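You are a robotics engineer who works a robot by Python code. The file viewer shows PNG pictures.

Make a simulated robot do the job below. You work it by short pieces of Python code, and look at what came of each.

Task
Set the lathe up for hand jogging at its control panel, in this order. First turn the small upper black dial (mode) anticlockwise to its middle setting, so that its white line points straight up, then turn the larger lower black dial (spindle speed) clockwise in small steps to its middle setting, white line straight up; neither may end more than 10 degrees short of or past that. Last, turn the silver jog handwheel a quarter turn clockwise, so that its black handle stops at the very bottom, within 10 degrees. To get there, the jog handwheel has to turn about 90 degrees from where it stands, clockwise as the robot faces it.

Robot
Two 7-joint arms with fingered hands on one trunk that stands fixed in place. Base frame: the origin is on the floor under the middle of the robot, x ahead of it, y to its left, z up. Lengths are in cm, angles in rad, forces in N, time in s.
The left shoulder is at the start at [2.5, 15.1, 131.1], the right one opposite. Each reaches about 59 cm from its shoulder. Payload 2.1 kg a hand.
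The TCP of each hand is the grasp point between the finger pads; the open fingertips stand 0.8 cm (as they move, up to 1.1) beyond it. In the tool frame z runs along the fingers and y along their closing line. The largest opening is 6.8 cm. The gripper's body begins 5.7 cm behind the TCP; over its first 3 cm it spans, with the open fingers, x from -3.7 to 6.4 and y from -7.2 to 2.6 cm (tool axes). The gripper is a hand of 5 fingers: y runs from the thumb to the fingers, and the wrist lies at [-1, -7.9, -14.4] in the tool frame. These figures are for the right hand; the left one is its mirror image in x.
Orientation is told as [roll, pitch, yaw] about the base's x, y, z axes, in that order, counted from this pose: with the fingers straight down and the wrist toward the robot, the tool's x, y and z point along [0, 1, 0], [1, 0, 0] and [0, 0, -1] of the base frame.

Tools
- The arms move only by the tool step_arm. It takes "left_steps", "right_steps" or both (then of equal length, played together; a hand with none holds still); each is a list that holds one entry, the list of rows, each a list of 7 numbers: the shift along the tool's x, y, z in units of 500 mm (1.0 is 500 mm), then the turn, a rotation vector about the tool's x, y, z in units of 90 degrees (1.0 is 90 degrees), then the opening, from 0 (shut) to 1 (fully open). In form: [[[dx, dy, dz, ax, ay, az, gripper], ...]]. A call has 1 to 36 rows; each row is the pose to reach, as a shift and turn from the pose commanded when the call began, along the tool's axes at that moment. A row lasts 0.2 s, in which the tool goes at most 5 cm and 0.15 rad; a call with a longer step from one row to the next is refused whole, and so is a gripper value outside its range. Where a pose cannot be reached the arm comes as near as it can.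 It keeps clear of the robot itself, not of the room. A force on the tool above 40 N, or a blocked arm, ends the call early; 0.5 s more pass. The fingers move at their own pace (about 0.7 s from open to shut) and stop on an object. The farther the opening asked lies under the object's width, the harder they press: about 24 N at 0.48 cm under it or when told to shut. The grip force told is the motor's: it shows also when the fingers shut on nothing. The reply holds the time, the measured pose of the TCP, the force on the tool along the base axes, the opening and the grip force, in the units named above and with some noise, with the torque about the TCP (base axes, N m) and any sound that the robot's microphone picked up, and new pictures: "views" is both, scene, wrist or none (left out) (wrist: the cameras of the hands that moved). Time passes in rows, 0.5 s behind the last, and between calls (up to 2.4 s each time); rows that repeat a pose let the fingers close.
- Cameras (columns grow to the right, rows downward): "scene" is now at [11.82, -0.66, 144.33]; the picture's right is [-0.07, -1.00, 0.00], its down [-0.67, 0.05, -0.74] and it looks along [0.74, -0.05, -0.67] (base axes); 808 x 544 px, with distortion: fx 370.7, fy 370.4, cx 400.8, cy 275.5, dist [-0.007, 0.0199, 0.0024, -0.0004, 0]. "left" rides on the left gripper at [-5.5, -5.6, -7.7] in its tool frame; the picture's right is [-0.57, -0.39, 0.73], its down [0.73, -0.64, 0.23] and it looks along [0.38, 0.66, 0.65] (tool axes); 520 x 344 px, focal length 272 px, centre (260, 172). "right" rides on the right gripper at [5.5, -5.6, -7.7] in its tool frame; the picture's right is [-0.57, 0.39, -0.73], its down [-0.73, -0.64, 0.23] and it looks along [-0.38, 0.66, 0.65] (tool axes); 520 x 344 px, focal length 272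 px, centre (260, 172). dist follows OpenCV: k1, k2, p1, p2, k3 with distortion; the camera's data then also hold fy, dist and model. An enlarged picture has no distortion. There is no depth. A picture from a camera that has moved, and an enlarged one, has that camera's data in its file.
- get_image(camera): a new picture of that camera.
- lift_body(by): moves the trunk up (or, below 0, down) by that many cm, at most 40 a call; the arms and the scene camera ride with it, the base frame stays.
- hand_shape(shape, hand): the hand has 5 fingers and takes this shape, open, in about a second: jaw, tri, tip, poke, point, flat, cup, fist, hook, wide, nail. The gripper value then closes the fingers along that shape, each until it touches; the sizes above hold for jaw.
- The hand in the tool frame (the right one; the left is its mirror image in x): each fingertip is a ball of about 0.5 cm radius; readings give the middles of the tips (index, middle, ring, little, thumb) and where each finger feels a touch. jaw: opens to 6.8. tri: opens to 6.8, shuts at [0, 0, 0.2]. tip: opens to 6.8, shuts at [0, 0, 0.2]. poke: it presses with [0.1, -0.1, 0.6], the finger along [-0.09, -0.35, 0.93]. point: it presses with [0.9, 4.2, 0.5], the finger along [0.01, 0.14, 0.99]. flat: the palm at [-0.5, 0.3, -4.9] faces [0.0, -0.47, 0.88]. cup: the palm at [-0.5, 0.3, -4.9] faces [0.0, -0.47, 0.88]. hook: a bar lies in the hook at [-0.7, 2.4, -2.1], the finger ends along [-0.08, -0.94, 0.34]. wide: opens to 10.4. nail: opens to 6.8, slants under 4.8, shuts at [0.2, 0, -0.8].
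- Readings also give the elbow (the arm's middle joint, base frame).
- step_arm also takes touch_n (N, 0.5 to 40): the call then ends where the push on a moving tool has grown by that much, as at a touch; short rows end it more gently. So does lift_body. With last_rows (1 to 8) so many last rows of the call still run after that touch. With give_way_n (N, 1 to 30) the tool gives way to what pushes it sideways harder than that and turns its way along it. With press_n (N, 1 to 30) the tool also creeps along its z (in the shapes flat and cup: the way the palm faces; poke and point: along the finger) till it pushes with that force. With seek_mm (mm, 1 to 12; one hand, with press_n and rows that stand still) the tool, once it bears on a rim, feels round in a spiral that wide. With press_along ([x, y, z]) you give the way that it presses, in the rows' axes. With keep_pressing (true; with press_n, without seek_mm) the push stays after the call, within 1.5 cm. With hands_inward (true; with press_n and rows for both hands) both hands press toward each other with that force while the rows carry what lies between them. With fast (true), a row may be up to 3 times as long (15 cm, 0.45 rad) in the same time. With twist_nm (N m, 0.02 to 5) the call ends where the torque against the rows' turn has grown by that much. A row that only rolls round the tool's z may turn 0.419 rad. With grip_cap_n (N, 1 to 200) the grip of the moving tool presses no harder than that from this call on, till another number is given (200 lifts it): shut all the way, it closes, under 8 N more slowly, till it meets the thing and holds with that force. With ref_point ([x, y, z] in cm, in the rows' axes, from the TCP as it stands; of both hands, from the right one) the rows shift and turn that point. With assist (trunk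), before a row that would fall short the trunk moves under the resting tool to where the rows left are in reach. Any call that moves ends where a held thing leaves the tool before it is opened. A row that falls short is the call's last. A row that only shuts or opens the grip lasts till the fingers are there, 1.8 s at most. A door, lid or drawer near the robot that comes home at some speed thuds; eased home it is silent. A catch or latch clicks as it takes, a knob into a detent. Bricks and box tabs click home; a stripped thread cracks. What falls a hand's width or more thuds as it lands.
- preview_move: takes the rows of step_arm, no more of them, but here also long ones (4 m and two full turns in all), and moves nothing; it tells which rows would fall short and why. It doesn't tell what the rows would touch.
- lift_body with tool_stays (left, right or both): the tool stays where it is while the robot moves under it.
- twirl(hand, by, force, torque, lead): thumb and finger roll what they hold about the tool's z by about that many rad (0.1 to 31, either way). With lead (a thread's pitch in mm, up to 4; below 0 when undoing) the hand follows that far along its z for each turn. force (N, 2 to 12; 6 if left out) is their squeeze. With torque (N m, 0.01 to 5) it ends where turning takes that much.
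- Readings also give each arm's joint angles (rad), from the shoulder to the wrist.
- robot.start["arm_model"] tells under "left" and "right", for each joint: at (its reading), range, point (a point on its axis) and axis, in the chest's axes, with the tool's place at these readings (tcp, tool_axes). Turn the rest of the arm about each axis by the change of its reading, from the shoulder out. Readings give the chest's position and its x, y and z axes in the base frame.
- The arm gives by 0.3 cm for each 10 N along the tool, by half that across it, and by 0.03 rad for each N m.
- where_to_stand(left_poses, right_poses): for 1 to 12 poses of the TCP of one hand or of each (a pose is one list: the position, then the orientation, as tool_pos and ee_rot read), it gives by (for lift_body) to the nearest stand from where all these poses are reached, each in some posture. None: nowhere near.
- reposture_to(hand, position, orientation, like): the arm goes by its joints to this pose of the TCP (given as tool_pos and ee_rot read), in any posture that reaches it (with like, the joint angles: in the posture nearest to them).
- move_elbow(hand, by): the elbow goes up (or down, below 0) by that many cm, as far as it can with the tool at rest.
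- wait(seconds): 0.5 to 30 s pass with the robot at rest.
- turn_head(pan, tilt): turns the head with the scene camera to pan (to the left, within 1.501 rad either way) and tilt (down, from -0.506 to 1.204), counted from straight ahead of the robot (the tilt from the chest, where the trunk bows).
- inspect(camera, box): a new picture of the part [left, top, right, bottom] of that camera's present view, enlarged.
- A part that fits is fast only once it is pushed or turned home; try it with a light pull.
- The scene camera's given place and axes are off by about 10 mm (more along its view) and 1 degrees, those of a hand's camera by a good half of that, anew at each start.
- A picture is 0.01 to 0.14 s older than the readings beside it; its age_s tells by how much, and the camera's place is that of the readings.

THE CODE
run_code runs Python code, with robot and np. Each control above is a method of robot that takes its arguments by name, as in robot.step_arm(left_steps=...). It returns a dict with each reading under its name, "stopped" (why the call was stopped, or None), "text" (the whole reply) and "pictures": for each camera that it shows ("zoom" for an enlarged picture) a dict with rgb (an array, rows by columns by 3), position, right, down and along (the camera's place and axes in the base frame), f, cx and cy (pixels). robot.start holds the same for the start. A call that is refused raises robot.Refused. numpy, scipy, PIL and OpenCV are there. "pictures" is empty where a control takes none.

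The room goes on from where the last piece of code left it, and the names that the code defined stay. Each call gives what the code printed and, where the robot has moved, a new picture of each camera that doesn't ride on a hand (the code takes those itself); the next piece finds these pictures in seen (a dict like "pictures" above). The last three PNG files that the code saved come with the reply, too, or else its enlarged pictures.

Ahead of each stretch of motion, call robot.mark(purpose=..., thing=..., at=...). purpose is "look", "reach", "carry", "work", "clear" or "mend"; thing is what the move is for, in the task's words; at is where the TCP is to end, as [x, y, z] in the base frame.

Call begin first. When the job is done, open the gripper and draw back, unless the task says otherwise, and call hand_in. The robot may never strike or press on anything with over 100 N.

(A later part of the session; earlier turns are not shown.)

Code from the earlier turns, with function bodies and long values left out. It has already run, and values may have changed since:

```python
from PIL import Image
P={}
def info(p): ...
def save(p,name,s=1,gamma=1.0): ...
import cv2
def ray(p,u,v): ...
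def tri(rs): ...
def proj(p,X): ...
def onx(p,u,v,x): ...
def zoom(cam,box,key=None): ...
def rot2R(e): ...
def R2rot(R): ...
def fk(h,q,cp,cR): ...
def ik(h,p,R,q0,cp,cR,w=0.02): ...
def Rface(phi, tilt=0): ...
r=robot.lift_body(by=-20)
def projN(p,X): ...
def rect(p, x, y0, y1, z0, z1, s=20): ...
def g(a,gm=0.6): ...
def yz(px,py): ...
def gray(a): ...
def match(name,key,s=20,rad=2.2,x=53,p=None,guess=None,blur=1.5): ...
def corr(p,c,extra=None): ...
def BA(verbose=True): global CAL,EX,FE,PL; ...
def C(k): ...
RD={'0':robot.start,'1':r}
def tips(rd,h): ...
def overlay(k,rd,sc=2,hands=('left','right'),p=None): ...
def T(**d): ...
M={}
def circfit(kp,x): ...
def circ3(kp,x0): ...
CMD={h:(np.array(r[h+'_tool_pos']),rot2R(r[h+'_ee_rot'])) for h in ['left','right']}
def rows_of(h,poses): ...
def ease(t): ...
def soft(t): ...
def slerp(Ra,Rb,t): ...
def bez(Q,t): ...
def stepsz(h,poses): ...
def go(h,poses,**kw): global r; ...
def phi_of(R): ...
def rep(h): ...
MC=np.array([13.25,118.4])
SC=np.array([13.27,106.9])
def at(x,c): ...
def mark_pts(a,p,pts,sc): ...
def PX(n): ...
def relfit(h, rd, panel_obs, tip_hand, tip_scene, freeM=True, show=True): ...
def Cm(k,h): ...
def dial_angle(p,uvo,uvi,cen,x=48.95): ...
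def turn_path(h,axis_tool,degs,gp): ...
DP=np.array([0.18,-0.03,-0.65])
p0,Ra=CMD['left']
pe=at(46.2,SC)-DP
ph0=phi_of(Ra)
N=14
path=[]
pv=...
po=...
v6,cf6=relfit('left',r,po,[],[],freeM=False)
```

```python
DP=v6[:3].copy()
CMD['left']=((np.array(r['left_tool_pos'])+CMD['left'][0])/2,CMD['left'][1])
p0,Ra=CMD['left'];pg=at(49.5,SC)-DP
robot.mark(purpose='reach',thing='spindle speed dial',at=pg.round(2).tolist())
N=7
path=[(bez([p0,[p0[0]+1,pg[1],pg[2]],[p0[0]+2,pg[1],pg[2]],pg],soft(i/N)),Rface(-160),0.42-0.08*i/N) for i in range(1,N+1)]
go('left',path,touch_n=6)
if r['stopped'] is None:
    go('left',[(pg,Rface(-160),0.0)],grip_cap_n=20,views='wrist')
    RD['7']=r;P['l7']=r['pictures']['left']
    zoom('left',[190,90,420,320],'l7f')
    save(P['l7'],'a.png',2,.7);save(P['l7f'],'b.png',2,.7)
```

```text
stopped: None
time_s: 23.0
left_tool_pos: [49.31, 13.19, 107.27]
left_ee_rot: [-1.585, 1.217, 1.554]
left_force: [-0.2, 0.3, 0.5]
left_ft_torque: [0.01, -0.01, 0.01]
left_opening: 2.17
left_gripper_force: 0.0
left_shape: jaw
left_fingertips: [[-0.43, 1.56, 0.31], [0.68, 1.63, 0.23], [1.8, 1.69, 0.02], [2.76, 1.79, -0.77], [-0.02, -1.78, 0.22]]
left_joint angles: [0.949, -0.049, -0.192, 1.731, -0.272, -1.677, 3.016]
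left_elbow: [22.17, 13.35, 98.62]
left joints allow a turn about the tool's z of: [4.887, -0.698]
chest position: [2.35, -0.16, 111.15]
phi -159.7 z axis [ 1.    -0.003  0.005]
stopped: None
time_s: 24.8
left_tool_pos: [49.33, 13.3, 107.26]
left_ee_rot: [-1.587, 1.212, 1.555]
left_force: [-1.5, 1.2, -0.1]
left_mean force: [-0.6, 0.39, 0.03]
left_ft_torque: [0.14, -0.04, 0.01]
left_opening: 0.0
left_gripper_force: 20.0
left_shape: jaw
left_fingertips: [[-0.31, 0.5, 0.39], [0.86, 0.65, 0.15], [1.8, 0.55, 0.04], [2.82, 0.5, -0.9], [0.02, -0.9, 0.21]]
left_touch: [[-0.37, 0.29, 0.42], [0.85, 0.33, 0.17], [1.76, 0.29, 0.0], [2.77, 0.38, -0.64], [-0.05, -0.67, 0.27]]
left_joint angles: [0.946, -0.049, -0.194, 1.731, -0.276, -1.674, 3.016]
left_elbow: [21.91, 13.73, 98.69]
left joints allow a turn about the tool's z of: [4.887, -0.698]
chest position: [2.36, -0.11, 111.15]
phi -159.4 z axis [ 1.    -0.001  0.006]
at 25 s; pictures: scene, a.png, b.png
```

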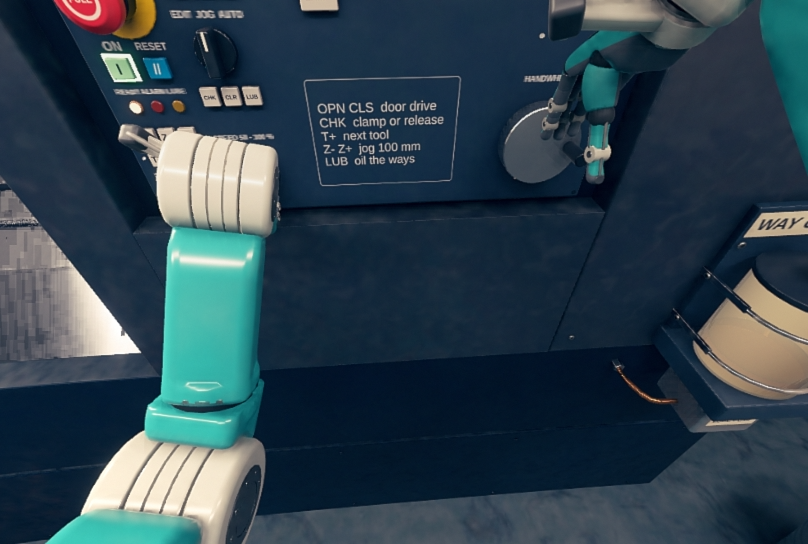

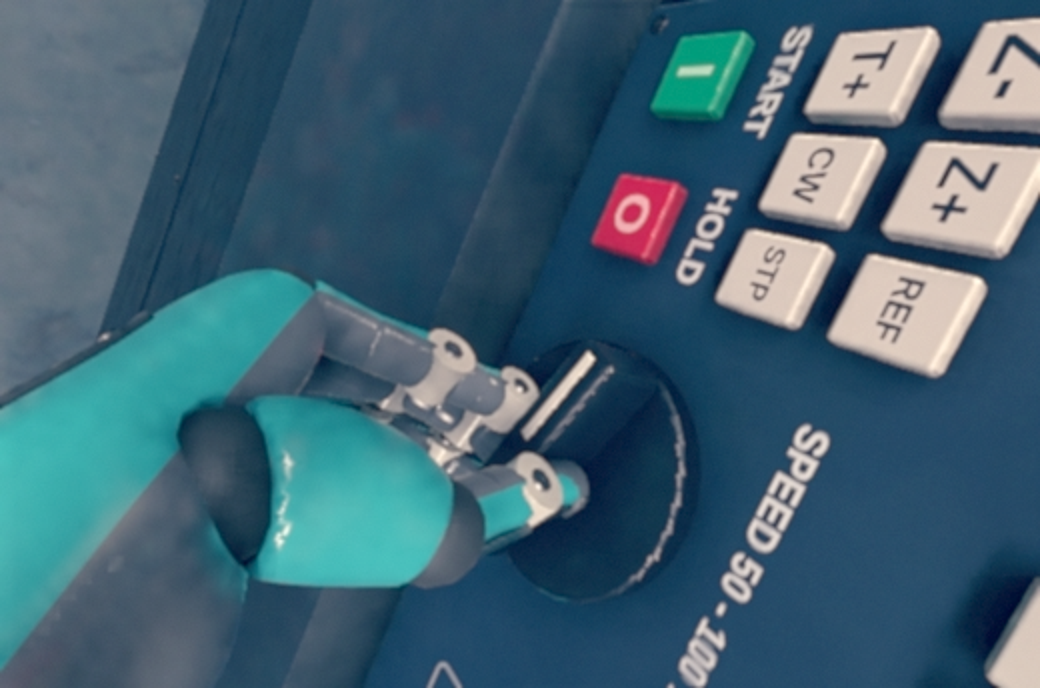

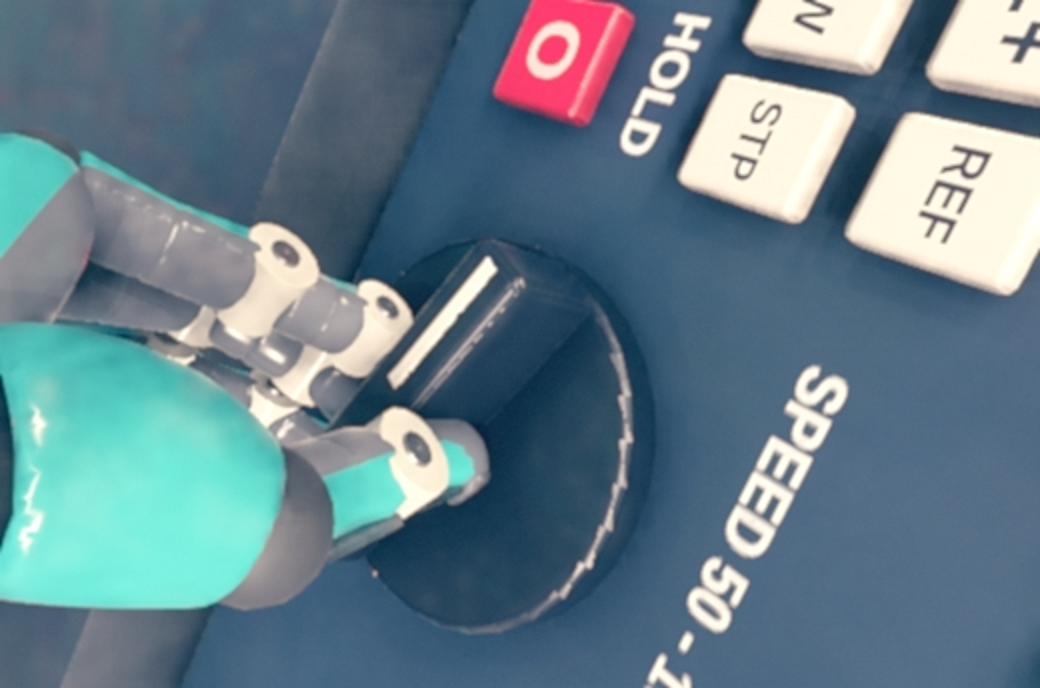

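```python
cnt=[7]
def speed_angle(expect,tag='a.png'):
    global DP
    cnt[0]+=1;k='l%d_'%cnt[0]
    P[k]=robot.get_image(camera='left')['pictures']['left'];zoom('left',[190,90,420,320],k+'f')
    po=[]
    for n in ['START','HOLDt','SPEED','bBL','LUB','OPN','bTL']:
        uv=projN(Cm(k,'left'),PX(n)-DP)
        if not(12<uv[0]<508 and 12<uv[1]<332): continue
        m=match(n,k,x=PL[0]-DP[0],p=Cm(k,'left'),guess=FE[n]-DP[1:],rad=0.8)
        if m and m[1]>.85: po.append((k,PX(n),m[0]))
    vv,cf=relfit('left',r,po,[],[],freeM=False,show=False)
    s=60;im=rect(cf(k+'f'),48.93,SC[0]+3.5,SC[0]-3.5,SC[1]+3.5,SC[1]-3.5,s)
    jj,ii=np.mgrid[:im.shape[0],:im.shape[1]];dx=ii/s-3.5;dz=3.5-jj/s
    rr=np.hypot(dx,dz);an=np.degrees(np.arctan2(dx,dz))
    mk=((im.min(2)>150)&(rr<3.0)).astype(np.uint8)
    n,lab,st,cen=cv2.connectedComponentsWithStats(cv2.morphologyEx(mk,cv2.MORPH_OPEN,np.ones((5,5),np.uint8)))
    best=None
    for c in range(1,n):
        Q=np.c_[dx[lab==c],dz[lab==c]]
        if len(Q)<300: continue
        w,V=np.linalg.eigh(np.cov(Q.T));d=V[:,1]*np.sign(V[:,1]@Q.mean(0))
        if best is None or w[1]/w[0]>best[0]: best=(w[1]/w[0],np.degrees(np.arctan2(*d)),np.degrees(np.arctan2(*Q.mean(0))),np.hypot(*Q.mean(0)))
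    Rt=rot2R(r['left_ee_rot'])
    print('n feats',len(po),'dp',vv[:3].round(2),'axis in tool',(Rt.T@(at(49.8,SC)-vv[:3]-np.array(r['left_tool_pos']))).round(2),'elong, line angle, centre angle, r:',np.round(best,1))
    Image.fromarray(np.hstack([cv2.resize(g(im,.7),(688,688)),cv2.resize(g(P[k]['rgb'],.7),(1040,688))])).save(tag)
    return best
speed_angle(-70,'a.png')
AX=(0.0,-0.12)
robot.mark(purpose='work',thing='spindle speed dial',at=CMD['left'][0].round(2).tolist())
for j in range(2):
    go('left',turn_path('left',AX,[4,10,14],0.0),twist_nm=0.8)
    speed_angle(-70+14*(j+1),'bc'[j]+'.png')
    if r['stopped']: break
```

```text
n feats 3 dp [ 0.16 -0.11 -0.4 ] axis in tool [-0.08 -0.01  0.31] elong, line angle, centre angle, r: [ 82.8 -70.3 -67.9   1.7]
stopped: None
time_s: 25.9
left_tool_pos: [49.34, 13.19, 107.33]
left_ee_rot: [-1.57, 0.976, 1.57]
left_force: [-1.9, -0.4, 2.0]
left_ft_torque: [-0.07, 0.01, 0.0]
left_opening: 0.0
left_gripper_force: 20.0
left_shape: jaw
left_fingertips: [[-0.49, 0.67, 0.4], [0.72, 0.35, 0.17], [1.84, 0.28, -0.05], [2.66, 0.27, -0.87], [-0.33, -0.79, 0.19]]
left_touch: [[-0.52, 0.34, 0.35], [0.7, 0.17, 0.29], [1.7, 0.03, 0.02], -, [-0.11, -0.55, 0.15]]
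left_joint angles: [0.944, -0.005, -0.305, 1.705, -0.379, -1.66, 2.936]
left_elbow: [21.65, 14.3, 98.17]
left joints allow a turn about the tool's z of: [4.712, -0.873]
chest position: [2.27, -0.15, 111.1]
phi -145.9 z axis [ 1.    -0.001 -0.   ]
n feats 3 dp [ 0.11 -0.05 -0.29] axis in tool [-0.03  0.19  0.35] elong, line angle, centre angle, r: [ 72.4 -69.  -67.3   1.6]
stopped: None
time_s: 26.8
left_tool_pos: [49.41, 13.25, 107.1]
left_ee_rot: [-1.575, 0.727, 1.569]
left_force: [-1.9, -0.6, 2.2]
left_ft_torque: [-0.02, -0.02, 0.03]
left_opening: 0.0
left_gripper_force: 20.1
left_shape: jaw
left_fingertips: [[-0.49, 0.67, 0.4], [0.85, 0.51, 0.1], [1.84, 0.28, -0.05], [2.89, 0.26, -0.86], [-0.21, -0.83, 0.12]]
left_touch: [[-0.44, 0.35, 0.44], [0.71, 0.24, 0.18], [1.8, -0.01, -0.01], -, [-0.08, -0.65, 0.26]]
left_joint angles: [0.941, 0.063, -0.438, 1.688, -0.469, -1.637, 2.875]
left_elbow: [22.03, 15.41, 98.36]
left joints allow a turn about the tool's z of: [4.363, -1.222]
chest position: [2.31, -0.19, 111.11]
phi -131.7 z axis [1.    0.001 0.003]
n feats 3 dp [-0.01 -0.18 -0.43] axis in tool [-0.31 -0.    0.41] elong, line angle, centre angle, r: [ 68.7 -53.  -51.1   1.6]
at 27 s; pictures: scene, a.png, b.png, c.png
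```

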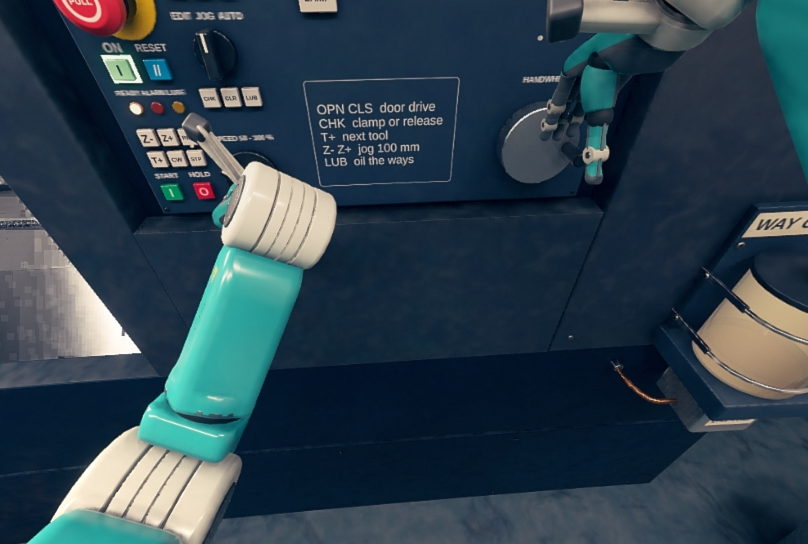

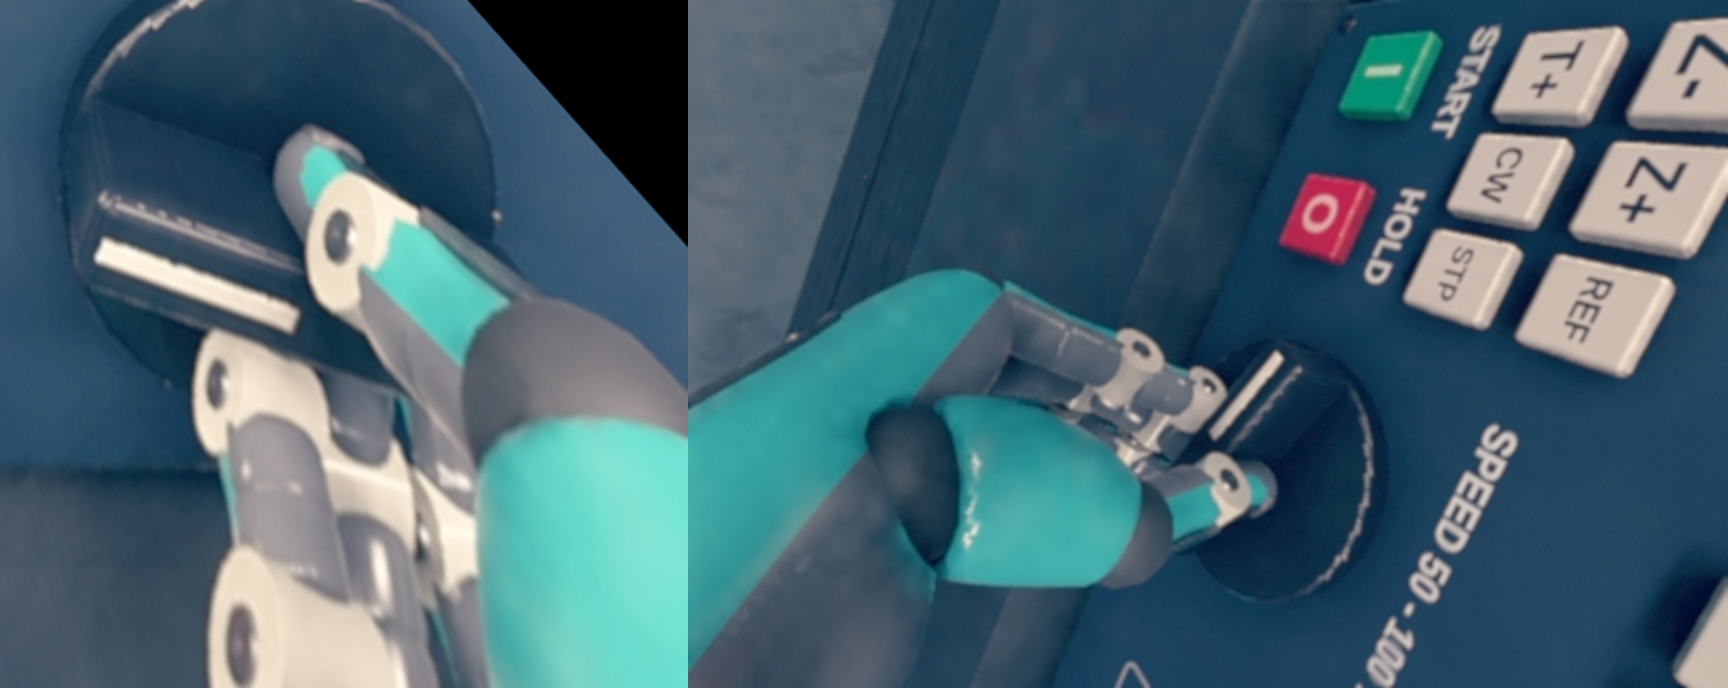

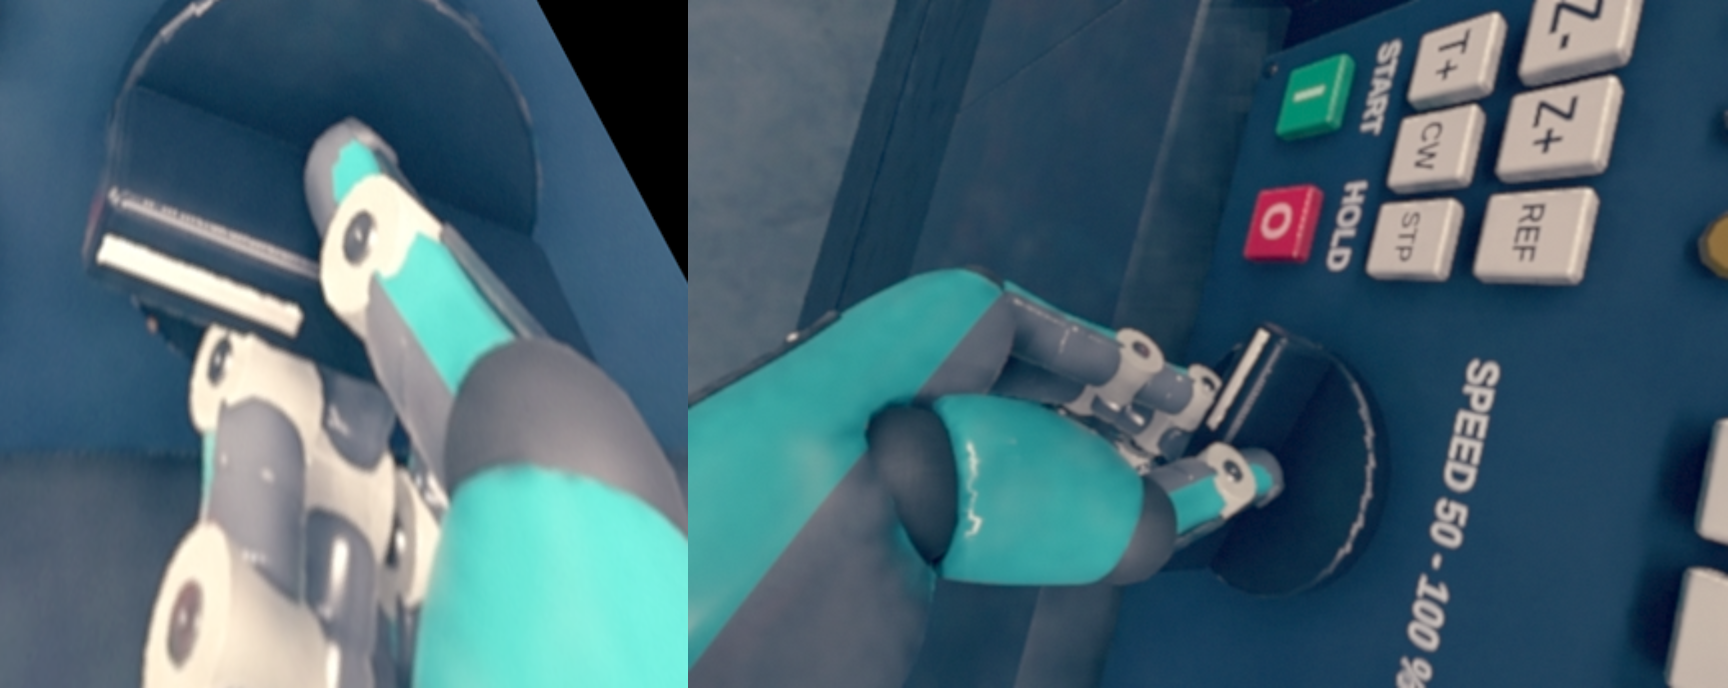

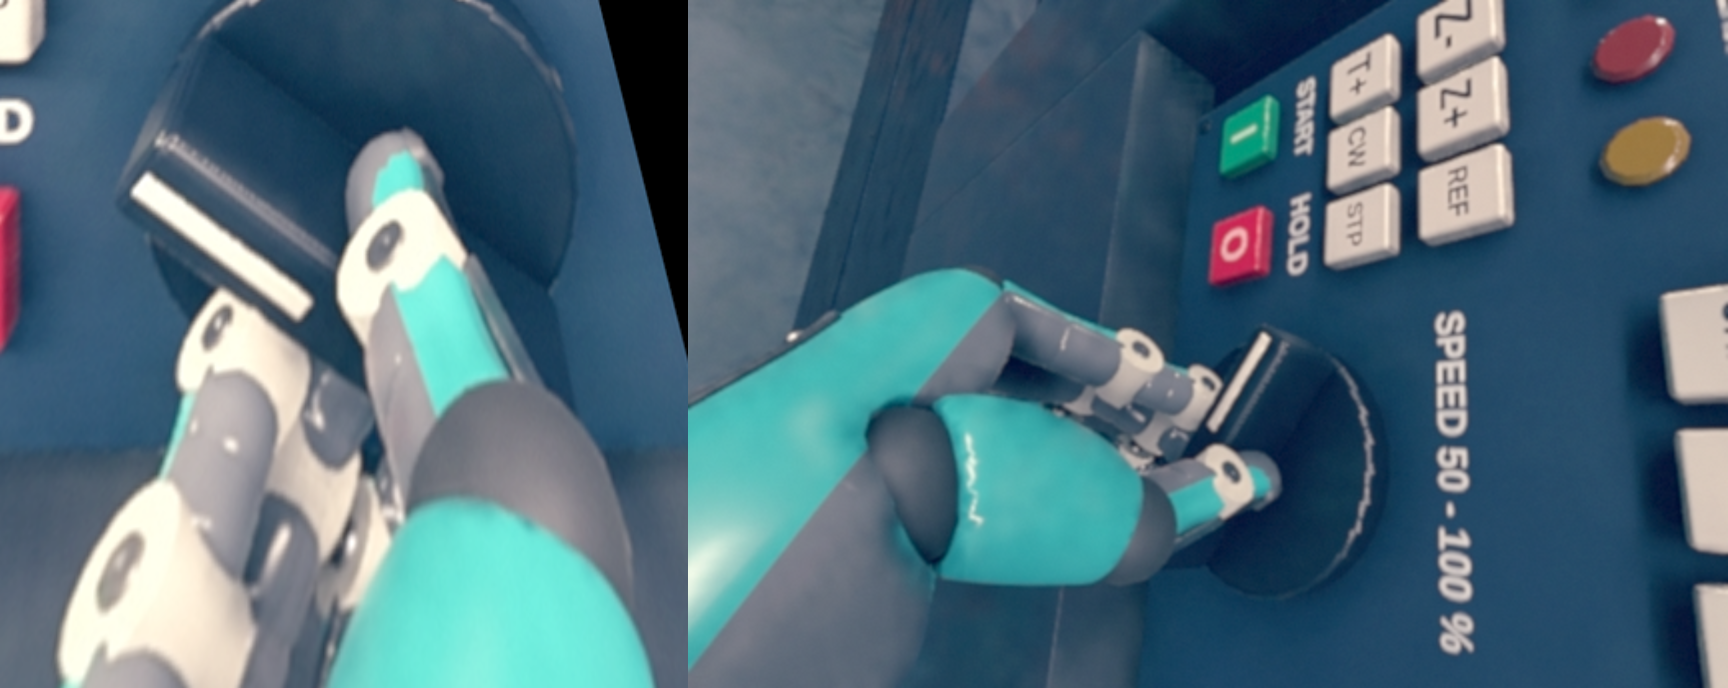

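```python
AX=(-0.1,-0.08)
for j in range(3):
    go('left',turn_path('left',AX,[4,10,14],0.0),twist_nm=0.8)
    b=speed_angle(0,'abc'[j]+'.png')
    if r['stopped'] or b is None or b[1]>-14: break
```

```text
stopped: None
time_s: 27.7
left_tool_pos: [49.42, 13.27, 107.14]
left_ee_rot: [-1.573, 0.488, 1.572]
left_force: [-1.7, 0.0, 3.2]
left_ft_torque: [0.0, -0.01, -0.03]
left_opening: 0.0
left_gripper_force: 20.0
left_shape: jaw
left_fingertips: [[-0.49, 0.67, 0.4], [0.85, 0.51, 0.1], [1.83, 0.35, 0.0], [2.89, 0.26, -0.86], [-0.11, -0.83, 0.26]]
left_touch: [[-0.49, 0.41, 0.43], [0.7, 0.16, 0.17], [1.84, 0.02, 0.01], -, [-0.07, -0.67, 0.1]]
left_joint angles: [0.937, 0.113, -0.541, 1.667, -0.572, -1.607, 2.791]
left_elbow: [21.84, 16.29, 98.34]
left joints allow a turn about the tool's z of: [4.189, -1.396]
chest position: [2.28, -0.17, 111.11]
phi -118.0 z axis [1.    0.002 0.002]
n feats 3 dp [ 0.03 -0.26 -0.49] axis in tool [-0.34  0.12  0.35] elong, line angle, centre angle, r: [ 70.8 -37.7 -35.8   1.6]
stopped: None
time_s: 28.5
left_tool_pos: [49.45, 13.41, 107.35]
left_ee_rot: [-1.569, 0.248, 1.575]
left_force: [-1.1, -0.6, 4.2]
left_ft_torque: [-0.04, 0.04, -0.04]
left_opening: 0.0
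left_gripper_force: 19.6
left_shape: jaw
left_fingertips: [[-0.49, 0.67, 0.4], [0.85, 0.51, 0.1], [1.91, 0.37, 0.02], [2.89, 0.26, -0.86], [0.0, -0.93, 0.21]]
left_touch: [[-0.55, 0.39, 0.36], [0.72, 0.2, 0.11], [1.78, 0.08, -0.02], -, [-0.07, -0.73, 0.18]]
left_joint angles: [0.948, 0.183, -0.66, 1.649, -0.648, -1.587, 2.723]
left_elbow: [21.86, 17.42, 98.25]
left joints allow a turn about the tool's z of: [4.014, -1.745]
chest position: [2.21, -0.07, 111.02]
phi -104.2 z axis [ 1.     0.004 -0.002]
n feats 3 dp [ 0.11 -0.25 -0.47] axis in tool [-0.05  0.1   0.24] elong, line angle, centre angle, r: [ 70.1 -22.  -20.    1.6]
stopped: None
time_s: 29.8
left_tool_pos: [49.44, 13.44, 107.37]
left_ee_rot: [-1.578, 0.0, 1.573]
left_force: [-0.9, -1.5, 5.5]
left_ft_torque: [-0.03, 0.03, -0.01]
left_opening: 0.0
left_gripper_force: 19.3
left_shape: jaw
left_fingertips: [[-0.38, 0.52, 0.44], [0.85, 0.51, 0.1], [1.74, 0.38, 0.1], [2.89, 0.26, -0.86], [-0.07, -0.85, 0.21]]
left_touch: [[-0.46, 0.39, 0.36], [0.84, 0.27, 0.26], [1.82, 0.04, 0.09], [2.76, 0.0, -0.73], [0.02, -0.68, 0.27]]
left_joint angles: [0.942, 0.244, -0.752, 1.634, -0.749, -1.534, 2.642]
left_elbow: [21.25, 18.57, 98.49]
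left joints allow a turn about the tool's z of: [3.665, -1.92]
chest position: [2.28, -0.16, 111.06]
phi -90.0 z axis [1.    0.002 0.007]
n feats 3 dp [ 0.09 -0.11 -0.56] axis in tool [-0.09 -0.06  0.27] elong, line angle, centre angle, r: [73.1 -7.4 -6.1  1.7]
at 30 s; pictures: scene, a.png, b.png, c.png
```

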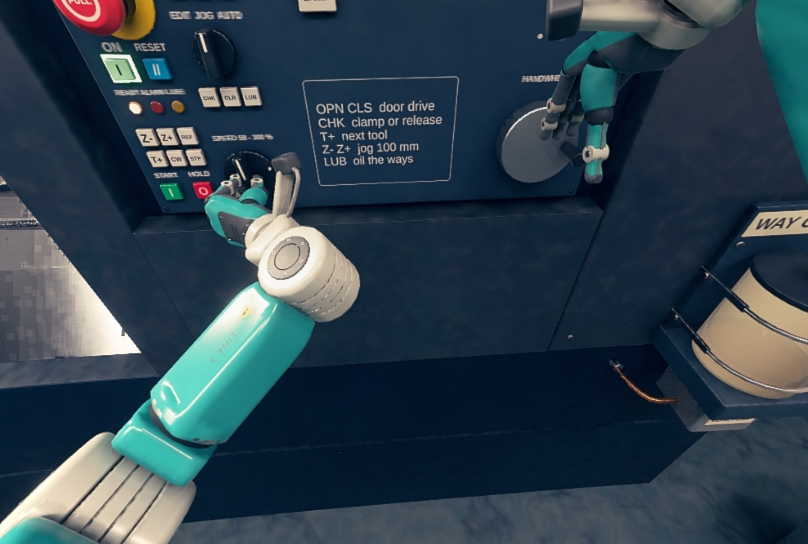

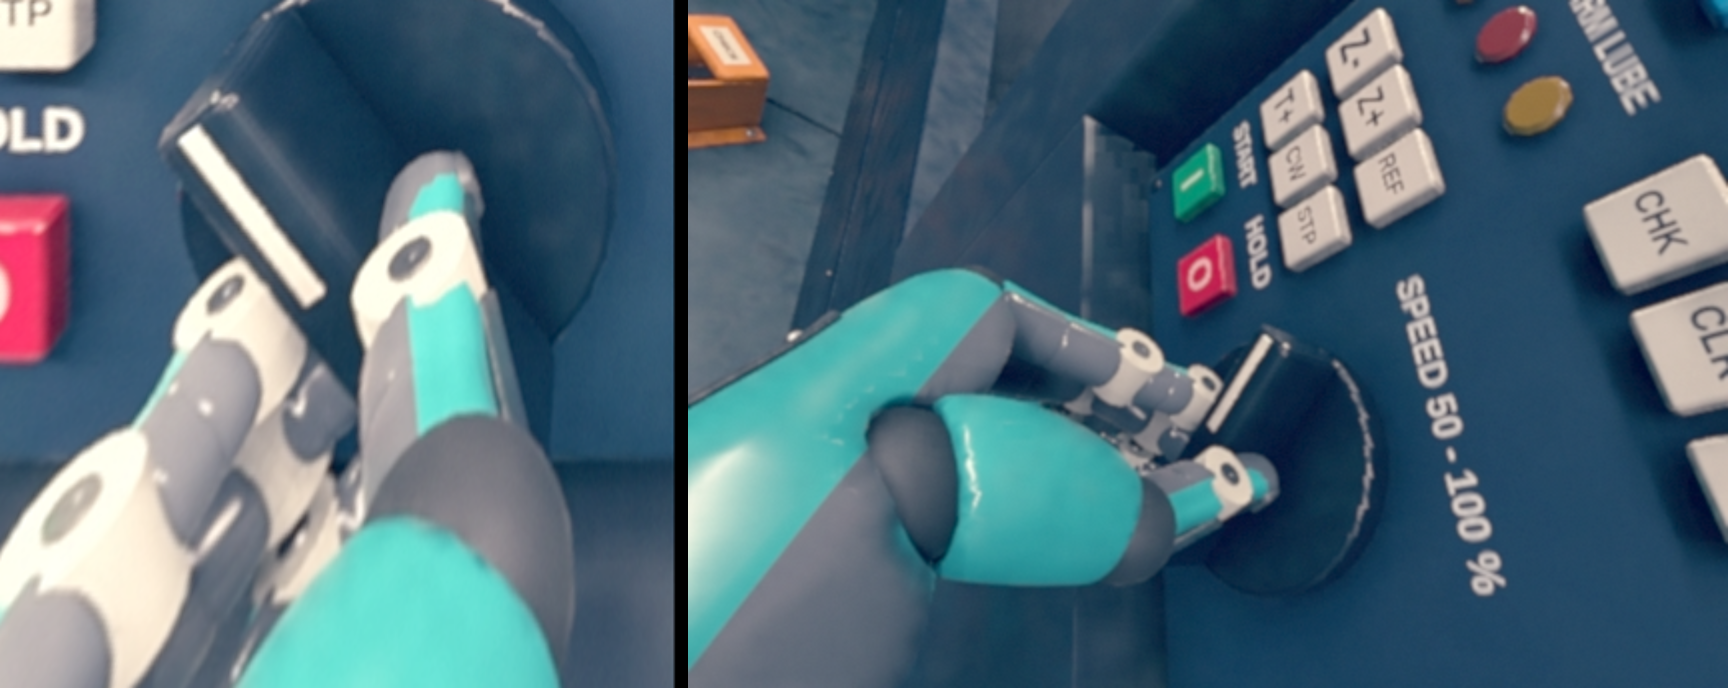

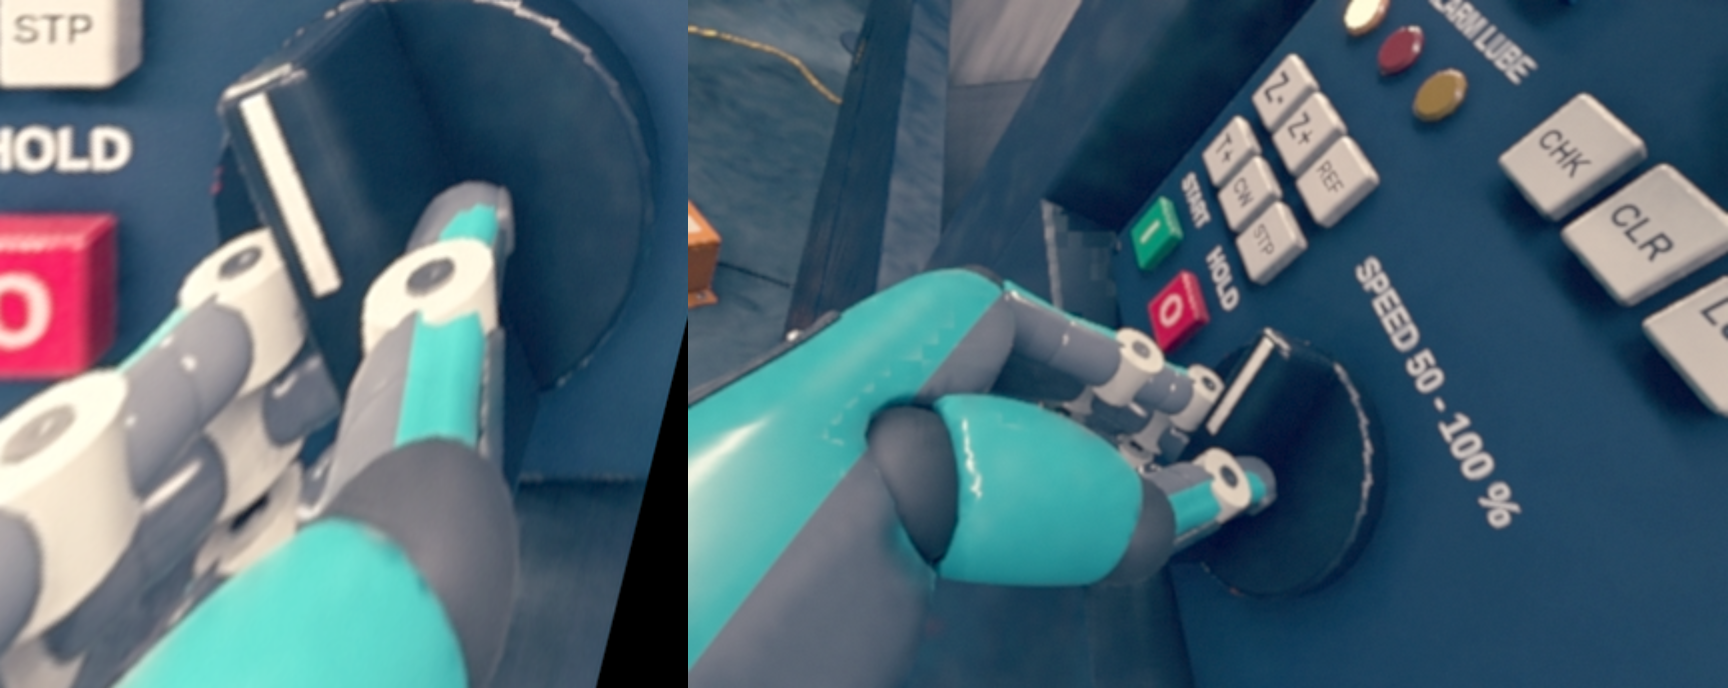

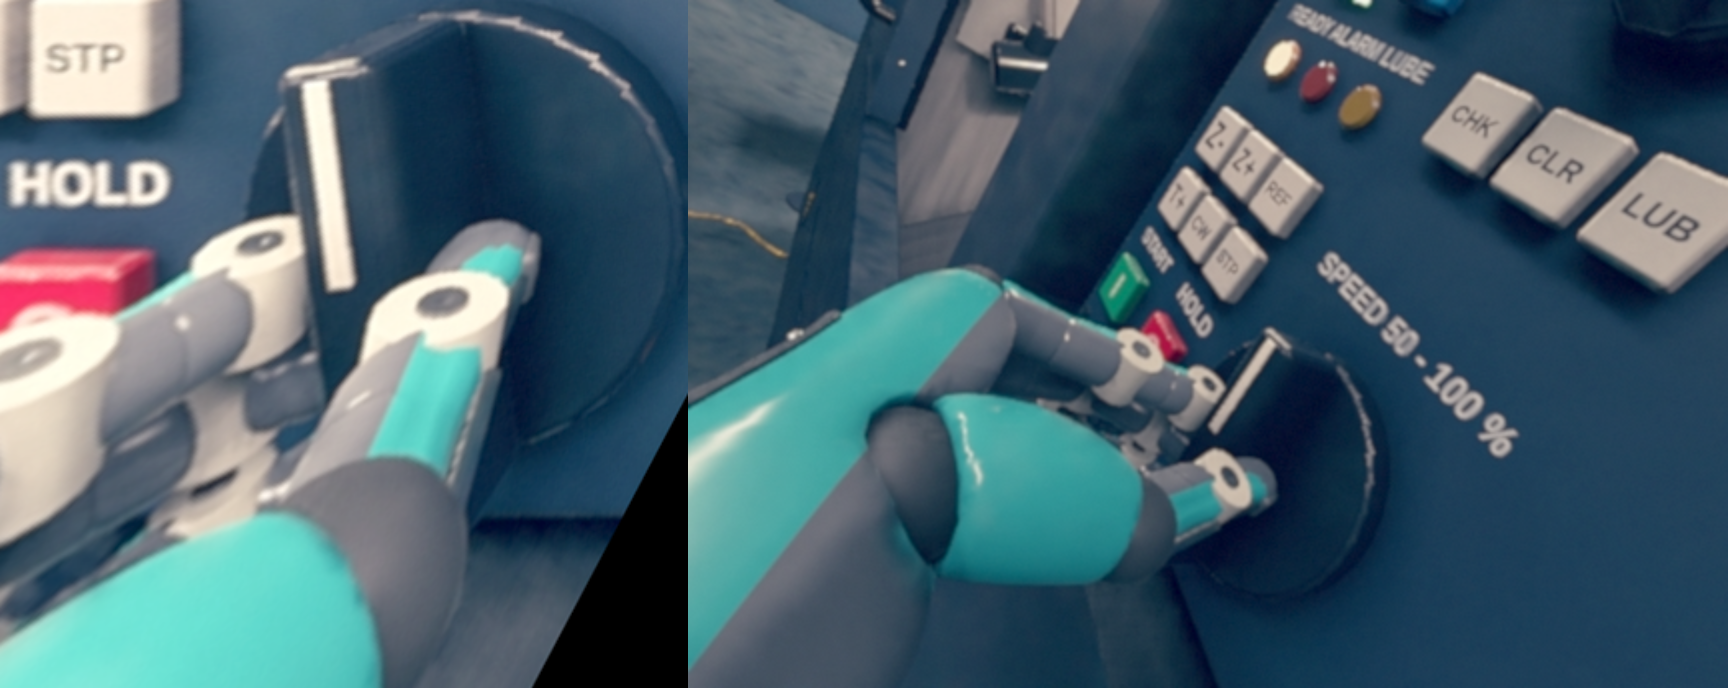

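```python
path=[(p+[0,0,0.05],R,gp) for p,R,gp in turn_path('left',AX,[3.5,7],0.0)]
go('left',path,twist_nm=0.8)
b=speed_angle(0,'a.png')
save(zoom('scene',[190,125,300,215],'s9s'),'b.png',1,.7)
```

```text
stopped: None
time_s: 30.5
left_tool_pos: [49.35, 13.38, 107.4]
left_ee_rot: [-1.57, -0.13, 1.573]
left_force: [-1.7, -0.7, 2.4]
left_ft_torque: [-0.01, 0.01, 0.01]
left_opening: 0.0
left_gripper_force: 19.9
left_shape: jaw
left_fingertips: [[-0.36, 0.53, 0.39], [0.85, 0.51, 0.1], [1.74, 0.38, 0.1], [2.89, 0.26, -0.86], [-0.07, -0.85, 0.21]]
left_touch: [[-0.48, 0.45, 0.46], [0.79, 0.21, 0.22], [1.81, 0.12, 0.11], [2.74, 0.0, -0.69], [0.0, -0.7, 0.25]]
left_joint angles: [0.96, 0.288, -0.82, 1.628, -0.778, -1.527, 2.602]
left_elbow: [21.76, 19.47, 98.39]
left joints allow a turn about the tool's z of: [3.665, -2.094]
chest position: [2.28, -0.16, 111.09]
heard: click
phi -82.6 z axis [ 1.     0.002 -0.001]
n feats 3 dp [ 0.07 -0.08 -0.56] axis in tool [-0.07 -0.02  0.38] elong, line angle, centre angle, r: [69.7  0.   1.6  1.7]
at 31 s; pictures: scene, a.png, b.png
```

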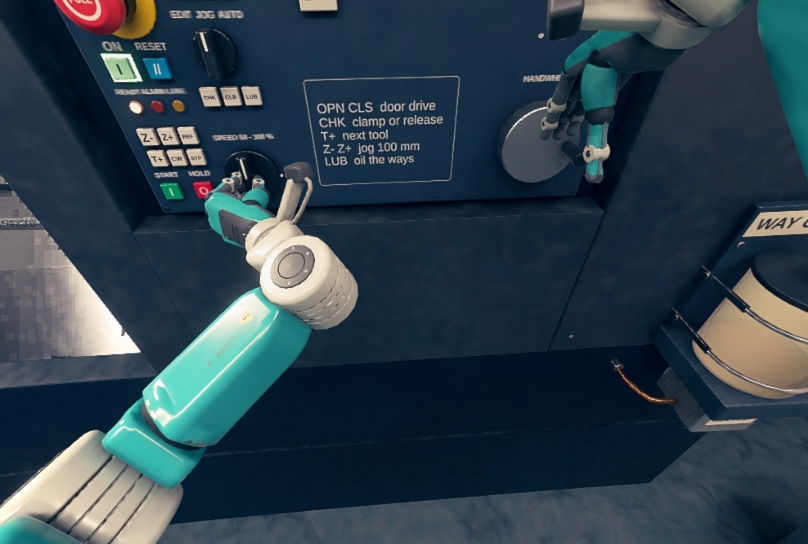

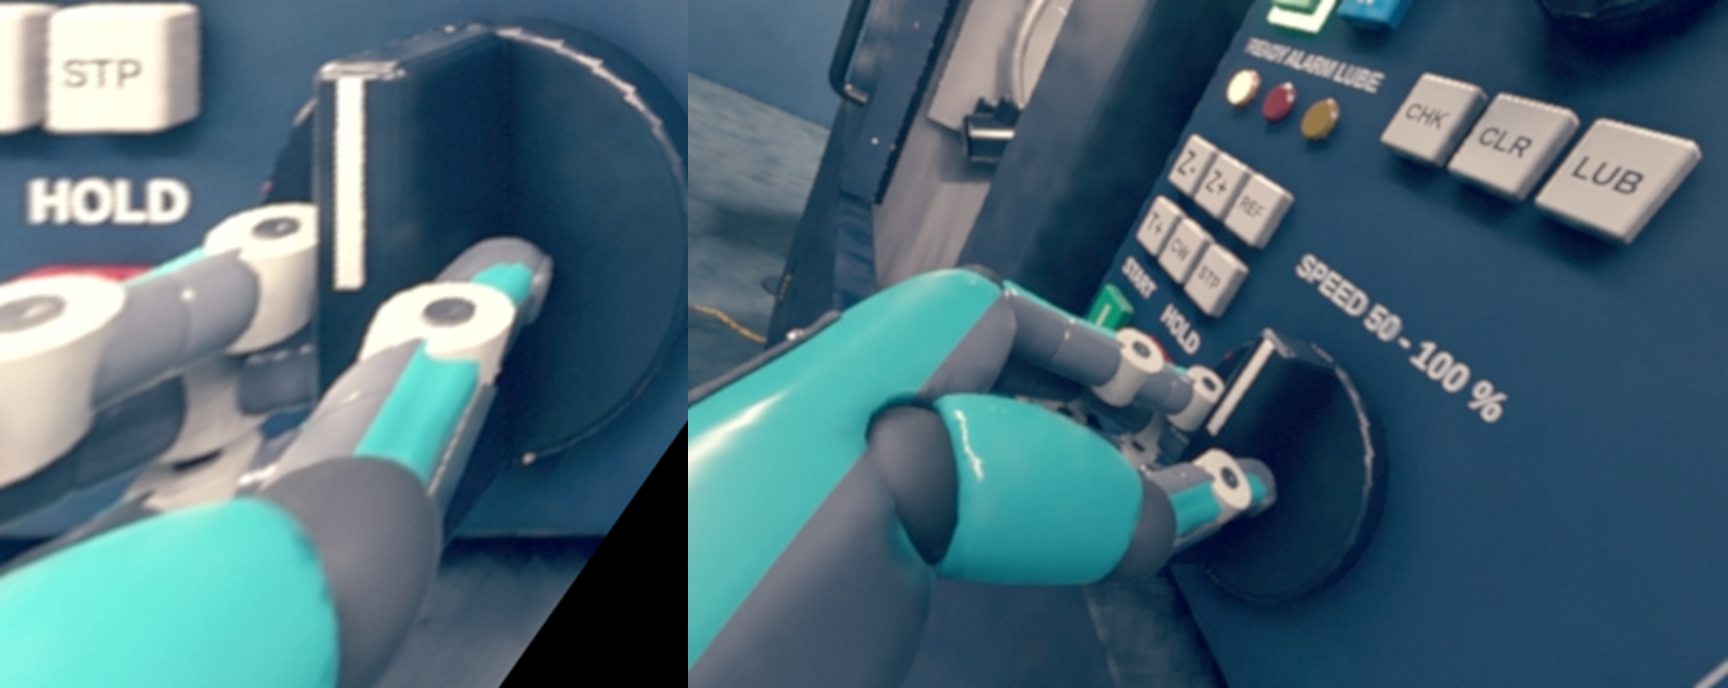

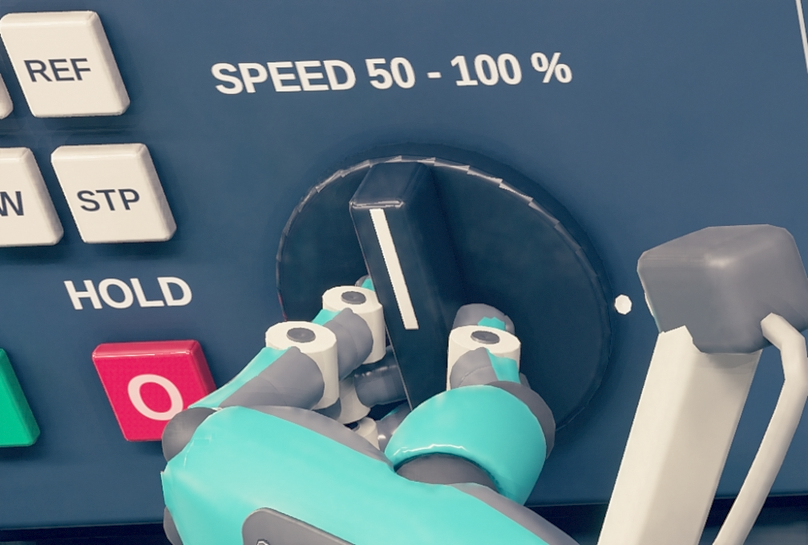

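```python
p0,Ra=CMD['left'];pe=np.array([39.5,16.0,106.5]);N=8
robot.mark(purpose='clear',thing='spindle speed dial',at=pe.tolist())
path=[(p0,Ra,0.42)]+[(bez([p0,p0+[-5,0,0],pe],soft(i/N)),Ra,0.42+0.58*ease((i-2)/(N-2))) for i in range(1,N+1)]
go('left',path)
zoom('scene',[170,5,275,115],'sAm');zoom('scene',[190,125,300,215],'sAs')
def line_angle(k,cen,rad):
    s=80;im=rect(C(k),48.93,cen[0]+rad,cen[0]-rad,cen[1]+rad,cen[1]-rad,s)
    jj,ii=np.mgrid[:im.shape[0],:im.shape[1]];dx=ii/s-rad;dz=rad-jj/s
    mk=((im.min(2)>140)&(np.hypot(dx,dz)<rad-.3)).astype(np.uint8)
    n,lab,st,_=cv2.connectedComponentsWithStats(cv2.morphologyEx(mk,cv2.MORPH_OPEN,np.ones((7,7),np.uint8)))
    for c in range(1,n):
        Q=np.c_[dx[lab==c],dz[lab==c]]
        if len(Q)<500: continue
        w,V=np.linalg.eigh(np.cov(Q.T));d=V[:,1]*np.sign(V[:,1]@Q.mean(0))
        print(k,'elong',round(w[1]/w[0]),'line angle',round(np.degrees(np.arctan2(*d)),1),'centroid',Q.mean(0).round(2))
    return cv2.resize(g(im),(500,500))
Image.fromarray(np.hstack([line_angle('sAm',MC,2.3),line_angle('sAs',SC,3.3)])).save('a.png')
WC=np.array([-16.86,109.55]);HR=2.81
def hpos(a,x): a=np.radians(a);return np.array([x,WC[0]-HR*np.sin(a),WC[1]+HR*np.cos(a)])
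CMD['right']=(np.array(r['right_tool_pos']),rot2R(r['right_ee_rot']))
p0,Ra=CMD['right'];N=16
for f0 in [0,-15]:
    pe=hpos(89.5,43.2)
    apprR=[(bez([p0,p0+[0,-2,-2],pe+[-3.5,0,0],pe],soft(i/N)),slerp(Ra,Rface(f0),soft(i/N)),1-0.5*ease(i/N*1.3)) for i in range(1,N+1)]
    seq=apprR+[(hpos(89.5+a,47.7),Rface(f0+a),.3) for a in [0,20,40,60,80,95]]+[(hpos(180,39),Rface(f0+90),.5)]
    print(f0,stepsz('right',apprR),robot.preview_move(right_steps=[rows_of('right',seq)])['text'])
    q=np.array(r['right_joint angles']);cp=np.array(r['chest position']);cR=np.array(r['chest axes']).T
    for p,R,_ in seq[3::4][:4]+seq[16:]:
        q,e=ik('right',p,R,q,cp,cR);print(np.round(p,1),round(phi_of(R)),q.round(2),round(e,2),fk('right',q,cp,cR)[2][3].round(1))
```

```text
stopped: None
time_s: 33.8
left_tool_pos: [39.35, 16.01, 106.46]
left_ee_rot: [-1.566, -0.128, 1.572]
left_force: [-0.1, -0.4, 0.1]
left_ft_torque: [0.0, 0.08, -0.02]
left_opening: 6.08
left_gripper_force: 0.0
left_shape: jaw
left_fingertips: [[-0.45, 3.77, 0.2], [0.71, 3.79, 0.21], [1.81, 3.91, 0.13], [2.88, 3.77, -1.31], [-0.01, -3.78, 0.1]]
left_joint angles: [0.616, 0.473, -0.747, 2.248, -0.894, -1.717, 2.419]
left_elbow: [15.71, 23.34, 94.72]
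left joints allow a turn about the tool's z of: [2.793, -1.745]
chest position: [2.37, -0.1, 111.2]
phi -82.7 z axis [ 1.     0.002 -0.005]
sAm elong 36 line angle 0.7 centroid [0.01 0.98]
sAs elong 100 line angle -0.6 centroid [0.01 1.63]
0 [0.74  0.129] every row is in reach
right fingertips at the last pose, as now bent (base frame): [[39.1, -20.5, 107.1], [39.2, -20.6, 106.0], [38.9, -20.6, 104.9], [37.7, -20.4, 103.9], [39.0, -12.8, 106.7]]
[ 39.  -15.9 112.9] 0 [ 1.46  0.79 -0.65  2.01  0.9  -1.79  0.78] 0.0 [ 20.4 -29.6 109.9]
[ 39.7 -17.9 111.1] 0 [ 1.    1.08 -0.56  2.35  0.42 -1.27  0.98] 0.0 [ 14.3 -33.8 105.8]
[ 41.5 -19.4 109.8] 0 [ 0.41  0.89 -0.28  2.25 -0.45 -0.73  1.24] 0.0 [ 10.7 -31.7  98.4]
[ 43.2 -19.7 109.6] 0 [ 0.33  0.24  0.08  1.98 -0.75 -0.03  1.  ] 0.0 [ 11.4 -20.6  91.2]
[ 47.7 -19.7 109.6] 0 [ 0.52  0.15  0.1   1.7  -0.78  0.1   0.94] 0.0 [ 15.2 -18.6  92.6]
[ 47.7 -19.5 108.6] 20 [ 0.53 -0.13  0.23  1.71 -0.74  0.07  0.94] 0.0 [ 15.4 -13.   92.5]
[ 47.7 -19.  107.8] 40 [ 0.58 -0.4   0.38  1.72 -0.72  0.03  0.95] 0.0 [15.6 -7.5 94.2]
[ 47.7 -18.3 107.1] 60 [ 0.56 -0.4   0.24  1.74 -1.41 -0.31  1.91] 0.0 [15.3 -7.2 94.2]
[ 47.7 -17.4 106.8] 80 [ 0.59 -0.4   0.13  1.76 -1.24 -0.63  2.01] 0.0 [15.8 -6.9 94.6]
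[ 47.7 -16.6 106.7] 95 [ 0.63 -0.4   0.07  1.77 -1.13 -0.86  2.11] 0.0 [16.5 -6.8 95.2]
[ 39.  -16.9 106.7] 90 [ 0.27 -0.38 -0.12  2.27 -1.07 -0.93  1.89] 0.0 [10.  -6.7 91.8]
-15 [0.74 0.13] every row is in reach
right fingertips at the last pose, as now bent (base frame): [[39.1, -20.3, 108.1], [39.2, -20.7, 107.1], [38.9, -20.9, 106.0], [37.7, -21.0, 105.0], [39.0, -12.9, 105.7]]
[ 39.  -15.9 112.9] -9 [ 1.47  0.79 -0.67  2.    0.91 -1.79  0.73] 0.0 [ 20.4 -29.5 110.1]
[ 39.7 -17.9 111.1] -11 [ 1.04  1.11 -0.6   2.34  0.46 -1.22  0.86] 0.0 [ 14.  -34.1 106.5]
[ 41.5 -19.4 109.8] -13 [ 0.37  0.88 -0.19  2.24 -0.29 -0.58  0.91] 0.0 [ 10.2 -31.8  98.2]
[ 43.2 -19.7 109.6] -15 [ 0.33  0.43  0.03  1.96 -0.49  0.03  0.69] 0.0 [ 11.  -24.4  92.5]
[ 47.7 -19.7 109.6] -15 [ 0.53  0.37 -0.02  1.69 -0.51  0.13  0.65] 0.0 [ 14.8 -22.9  93.7]
[ 47.7 -19.5 108.6] 5 [ 0.5   0.08  0.12  1.69 -0.47  0.11  0.65] 0.0 [ 15.  -17.3  92.3]
[ 47.7 -19.  107.8] 25 [ 0.52 -0.2   0.26  1.7  -0.44  0.08  0.64] 0.0 [ 15.2 -11.4  92.6]
[ 47.7 -18.3 107.1] 45 [ 0.5  -0.14  0.06  1.72 -1.54 -0.37  2.06] 0.0 [ 14.9 -12.2  92.4]
[ 47.7 -17.4 106.8] 65 [ 0.54 -0.32  0.09  1.73 -1.39 -0.51  2.03] 0.0 [15.2 -8.6 93.5]
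[ 47.7 -16.6 106.7] 80 [ 0.58 -0.4   0.09  1.74 -1.28 -0.66  2.05] 0.0 [15.7 -6.9 94.6]
[ 39.  -16.9 106.7] 75 [ 0.21 -0.36 -0.1   2.24 -1.14 -0.72  1.82] 0.0 [ 8.8 -7.3 91.2]
at 37 s; pictures: scene, a.png
```

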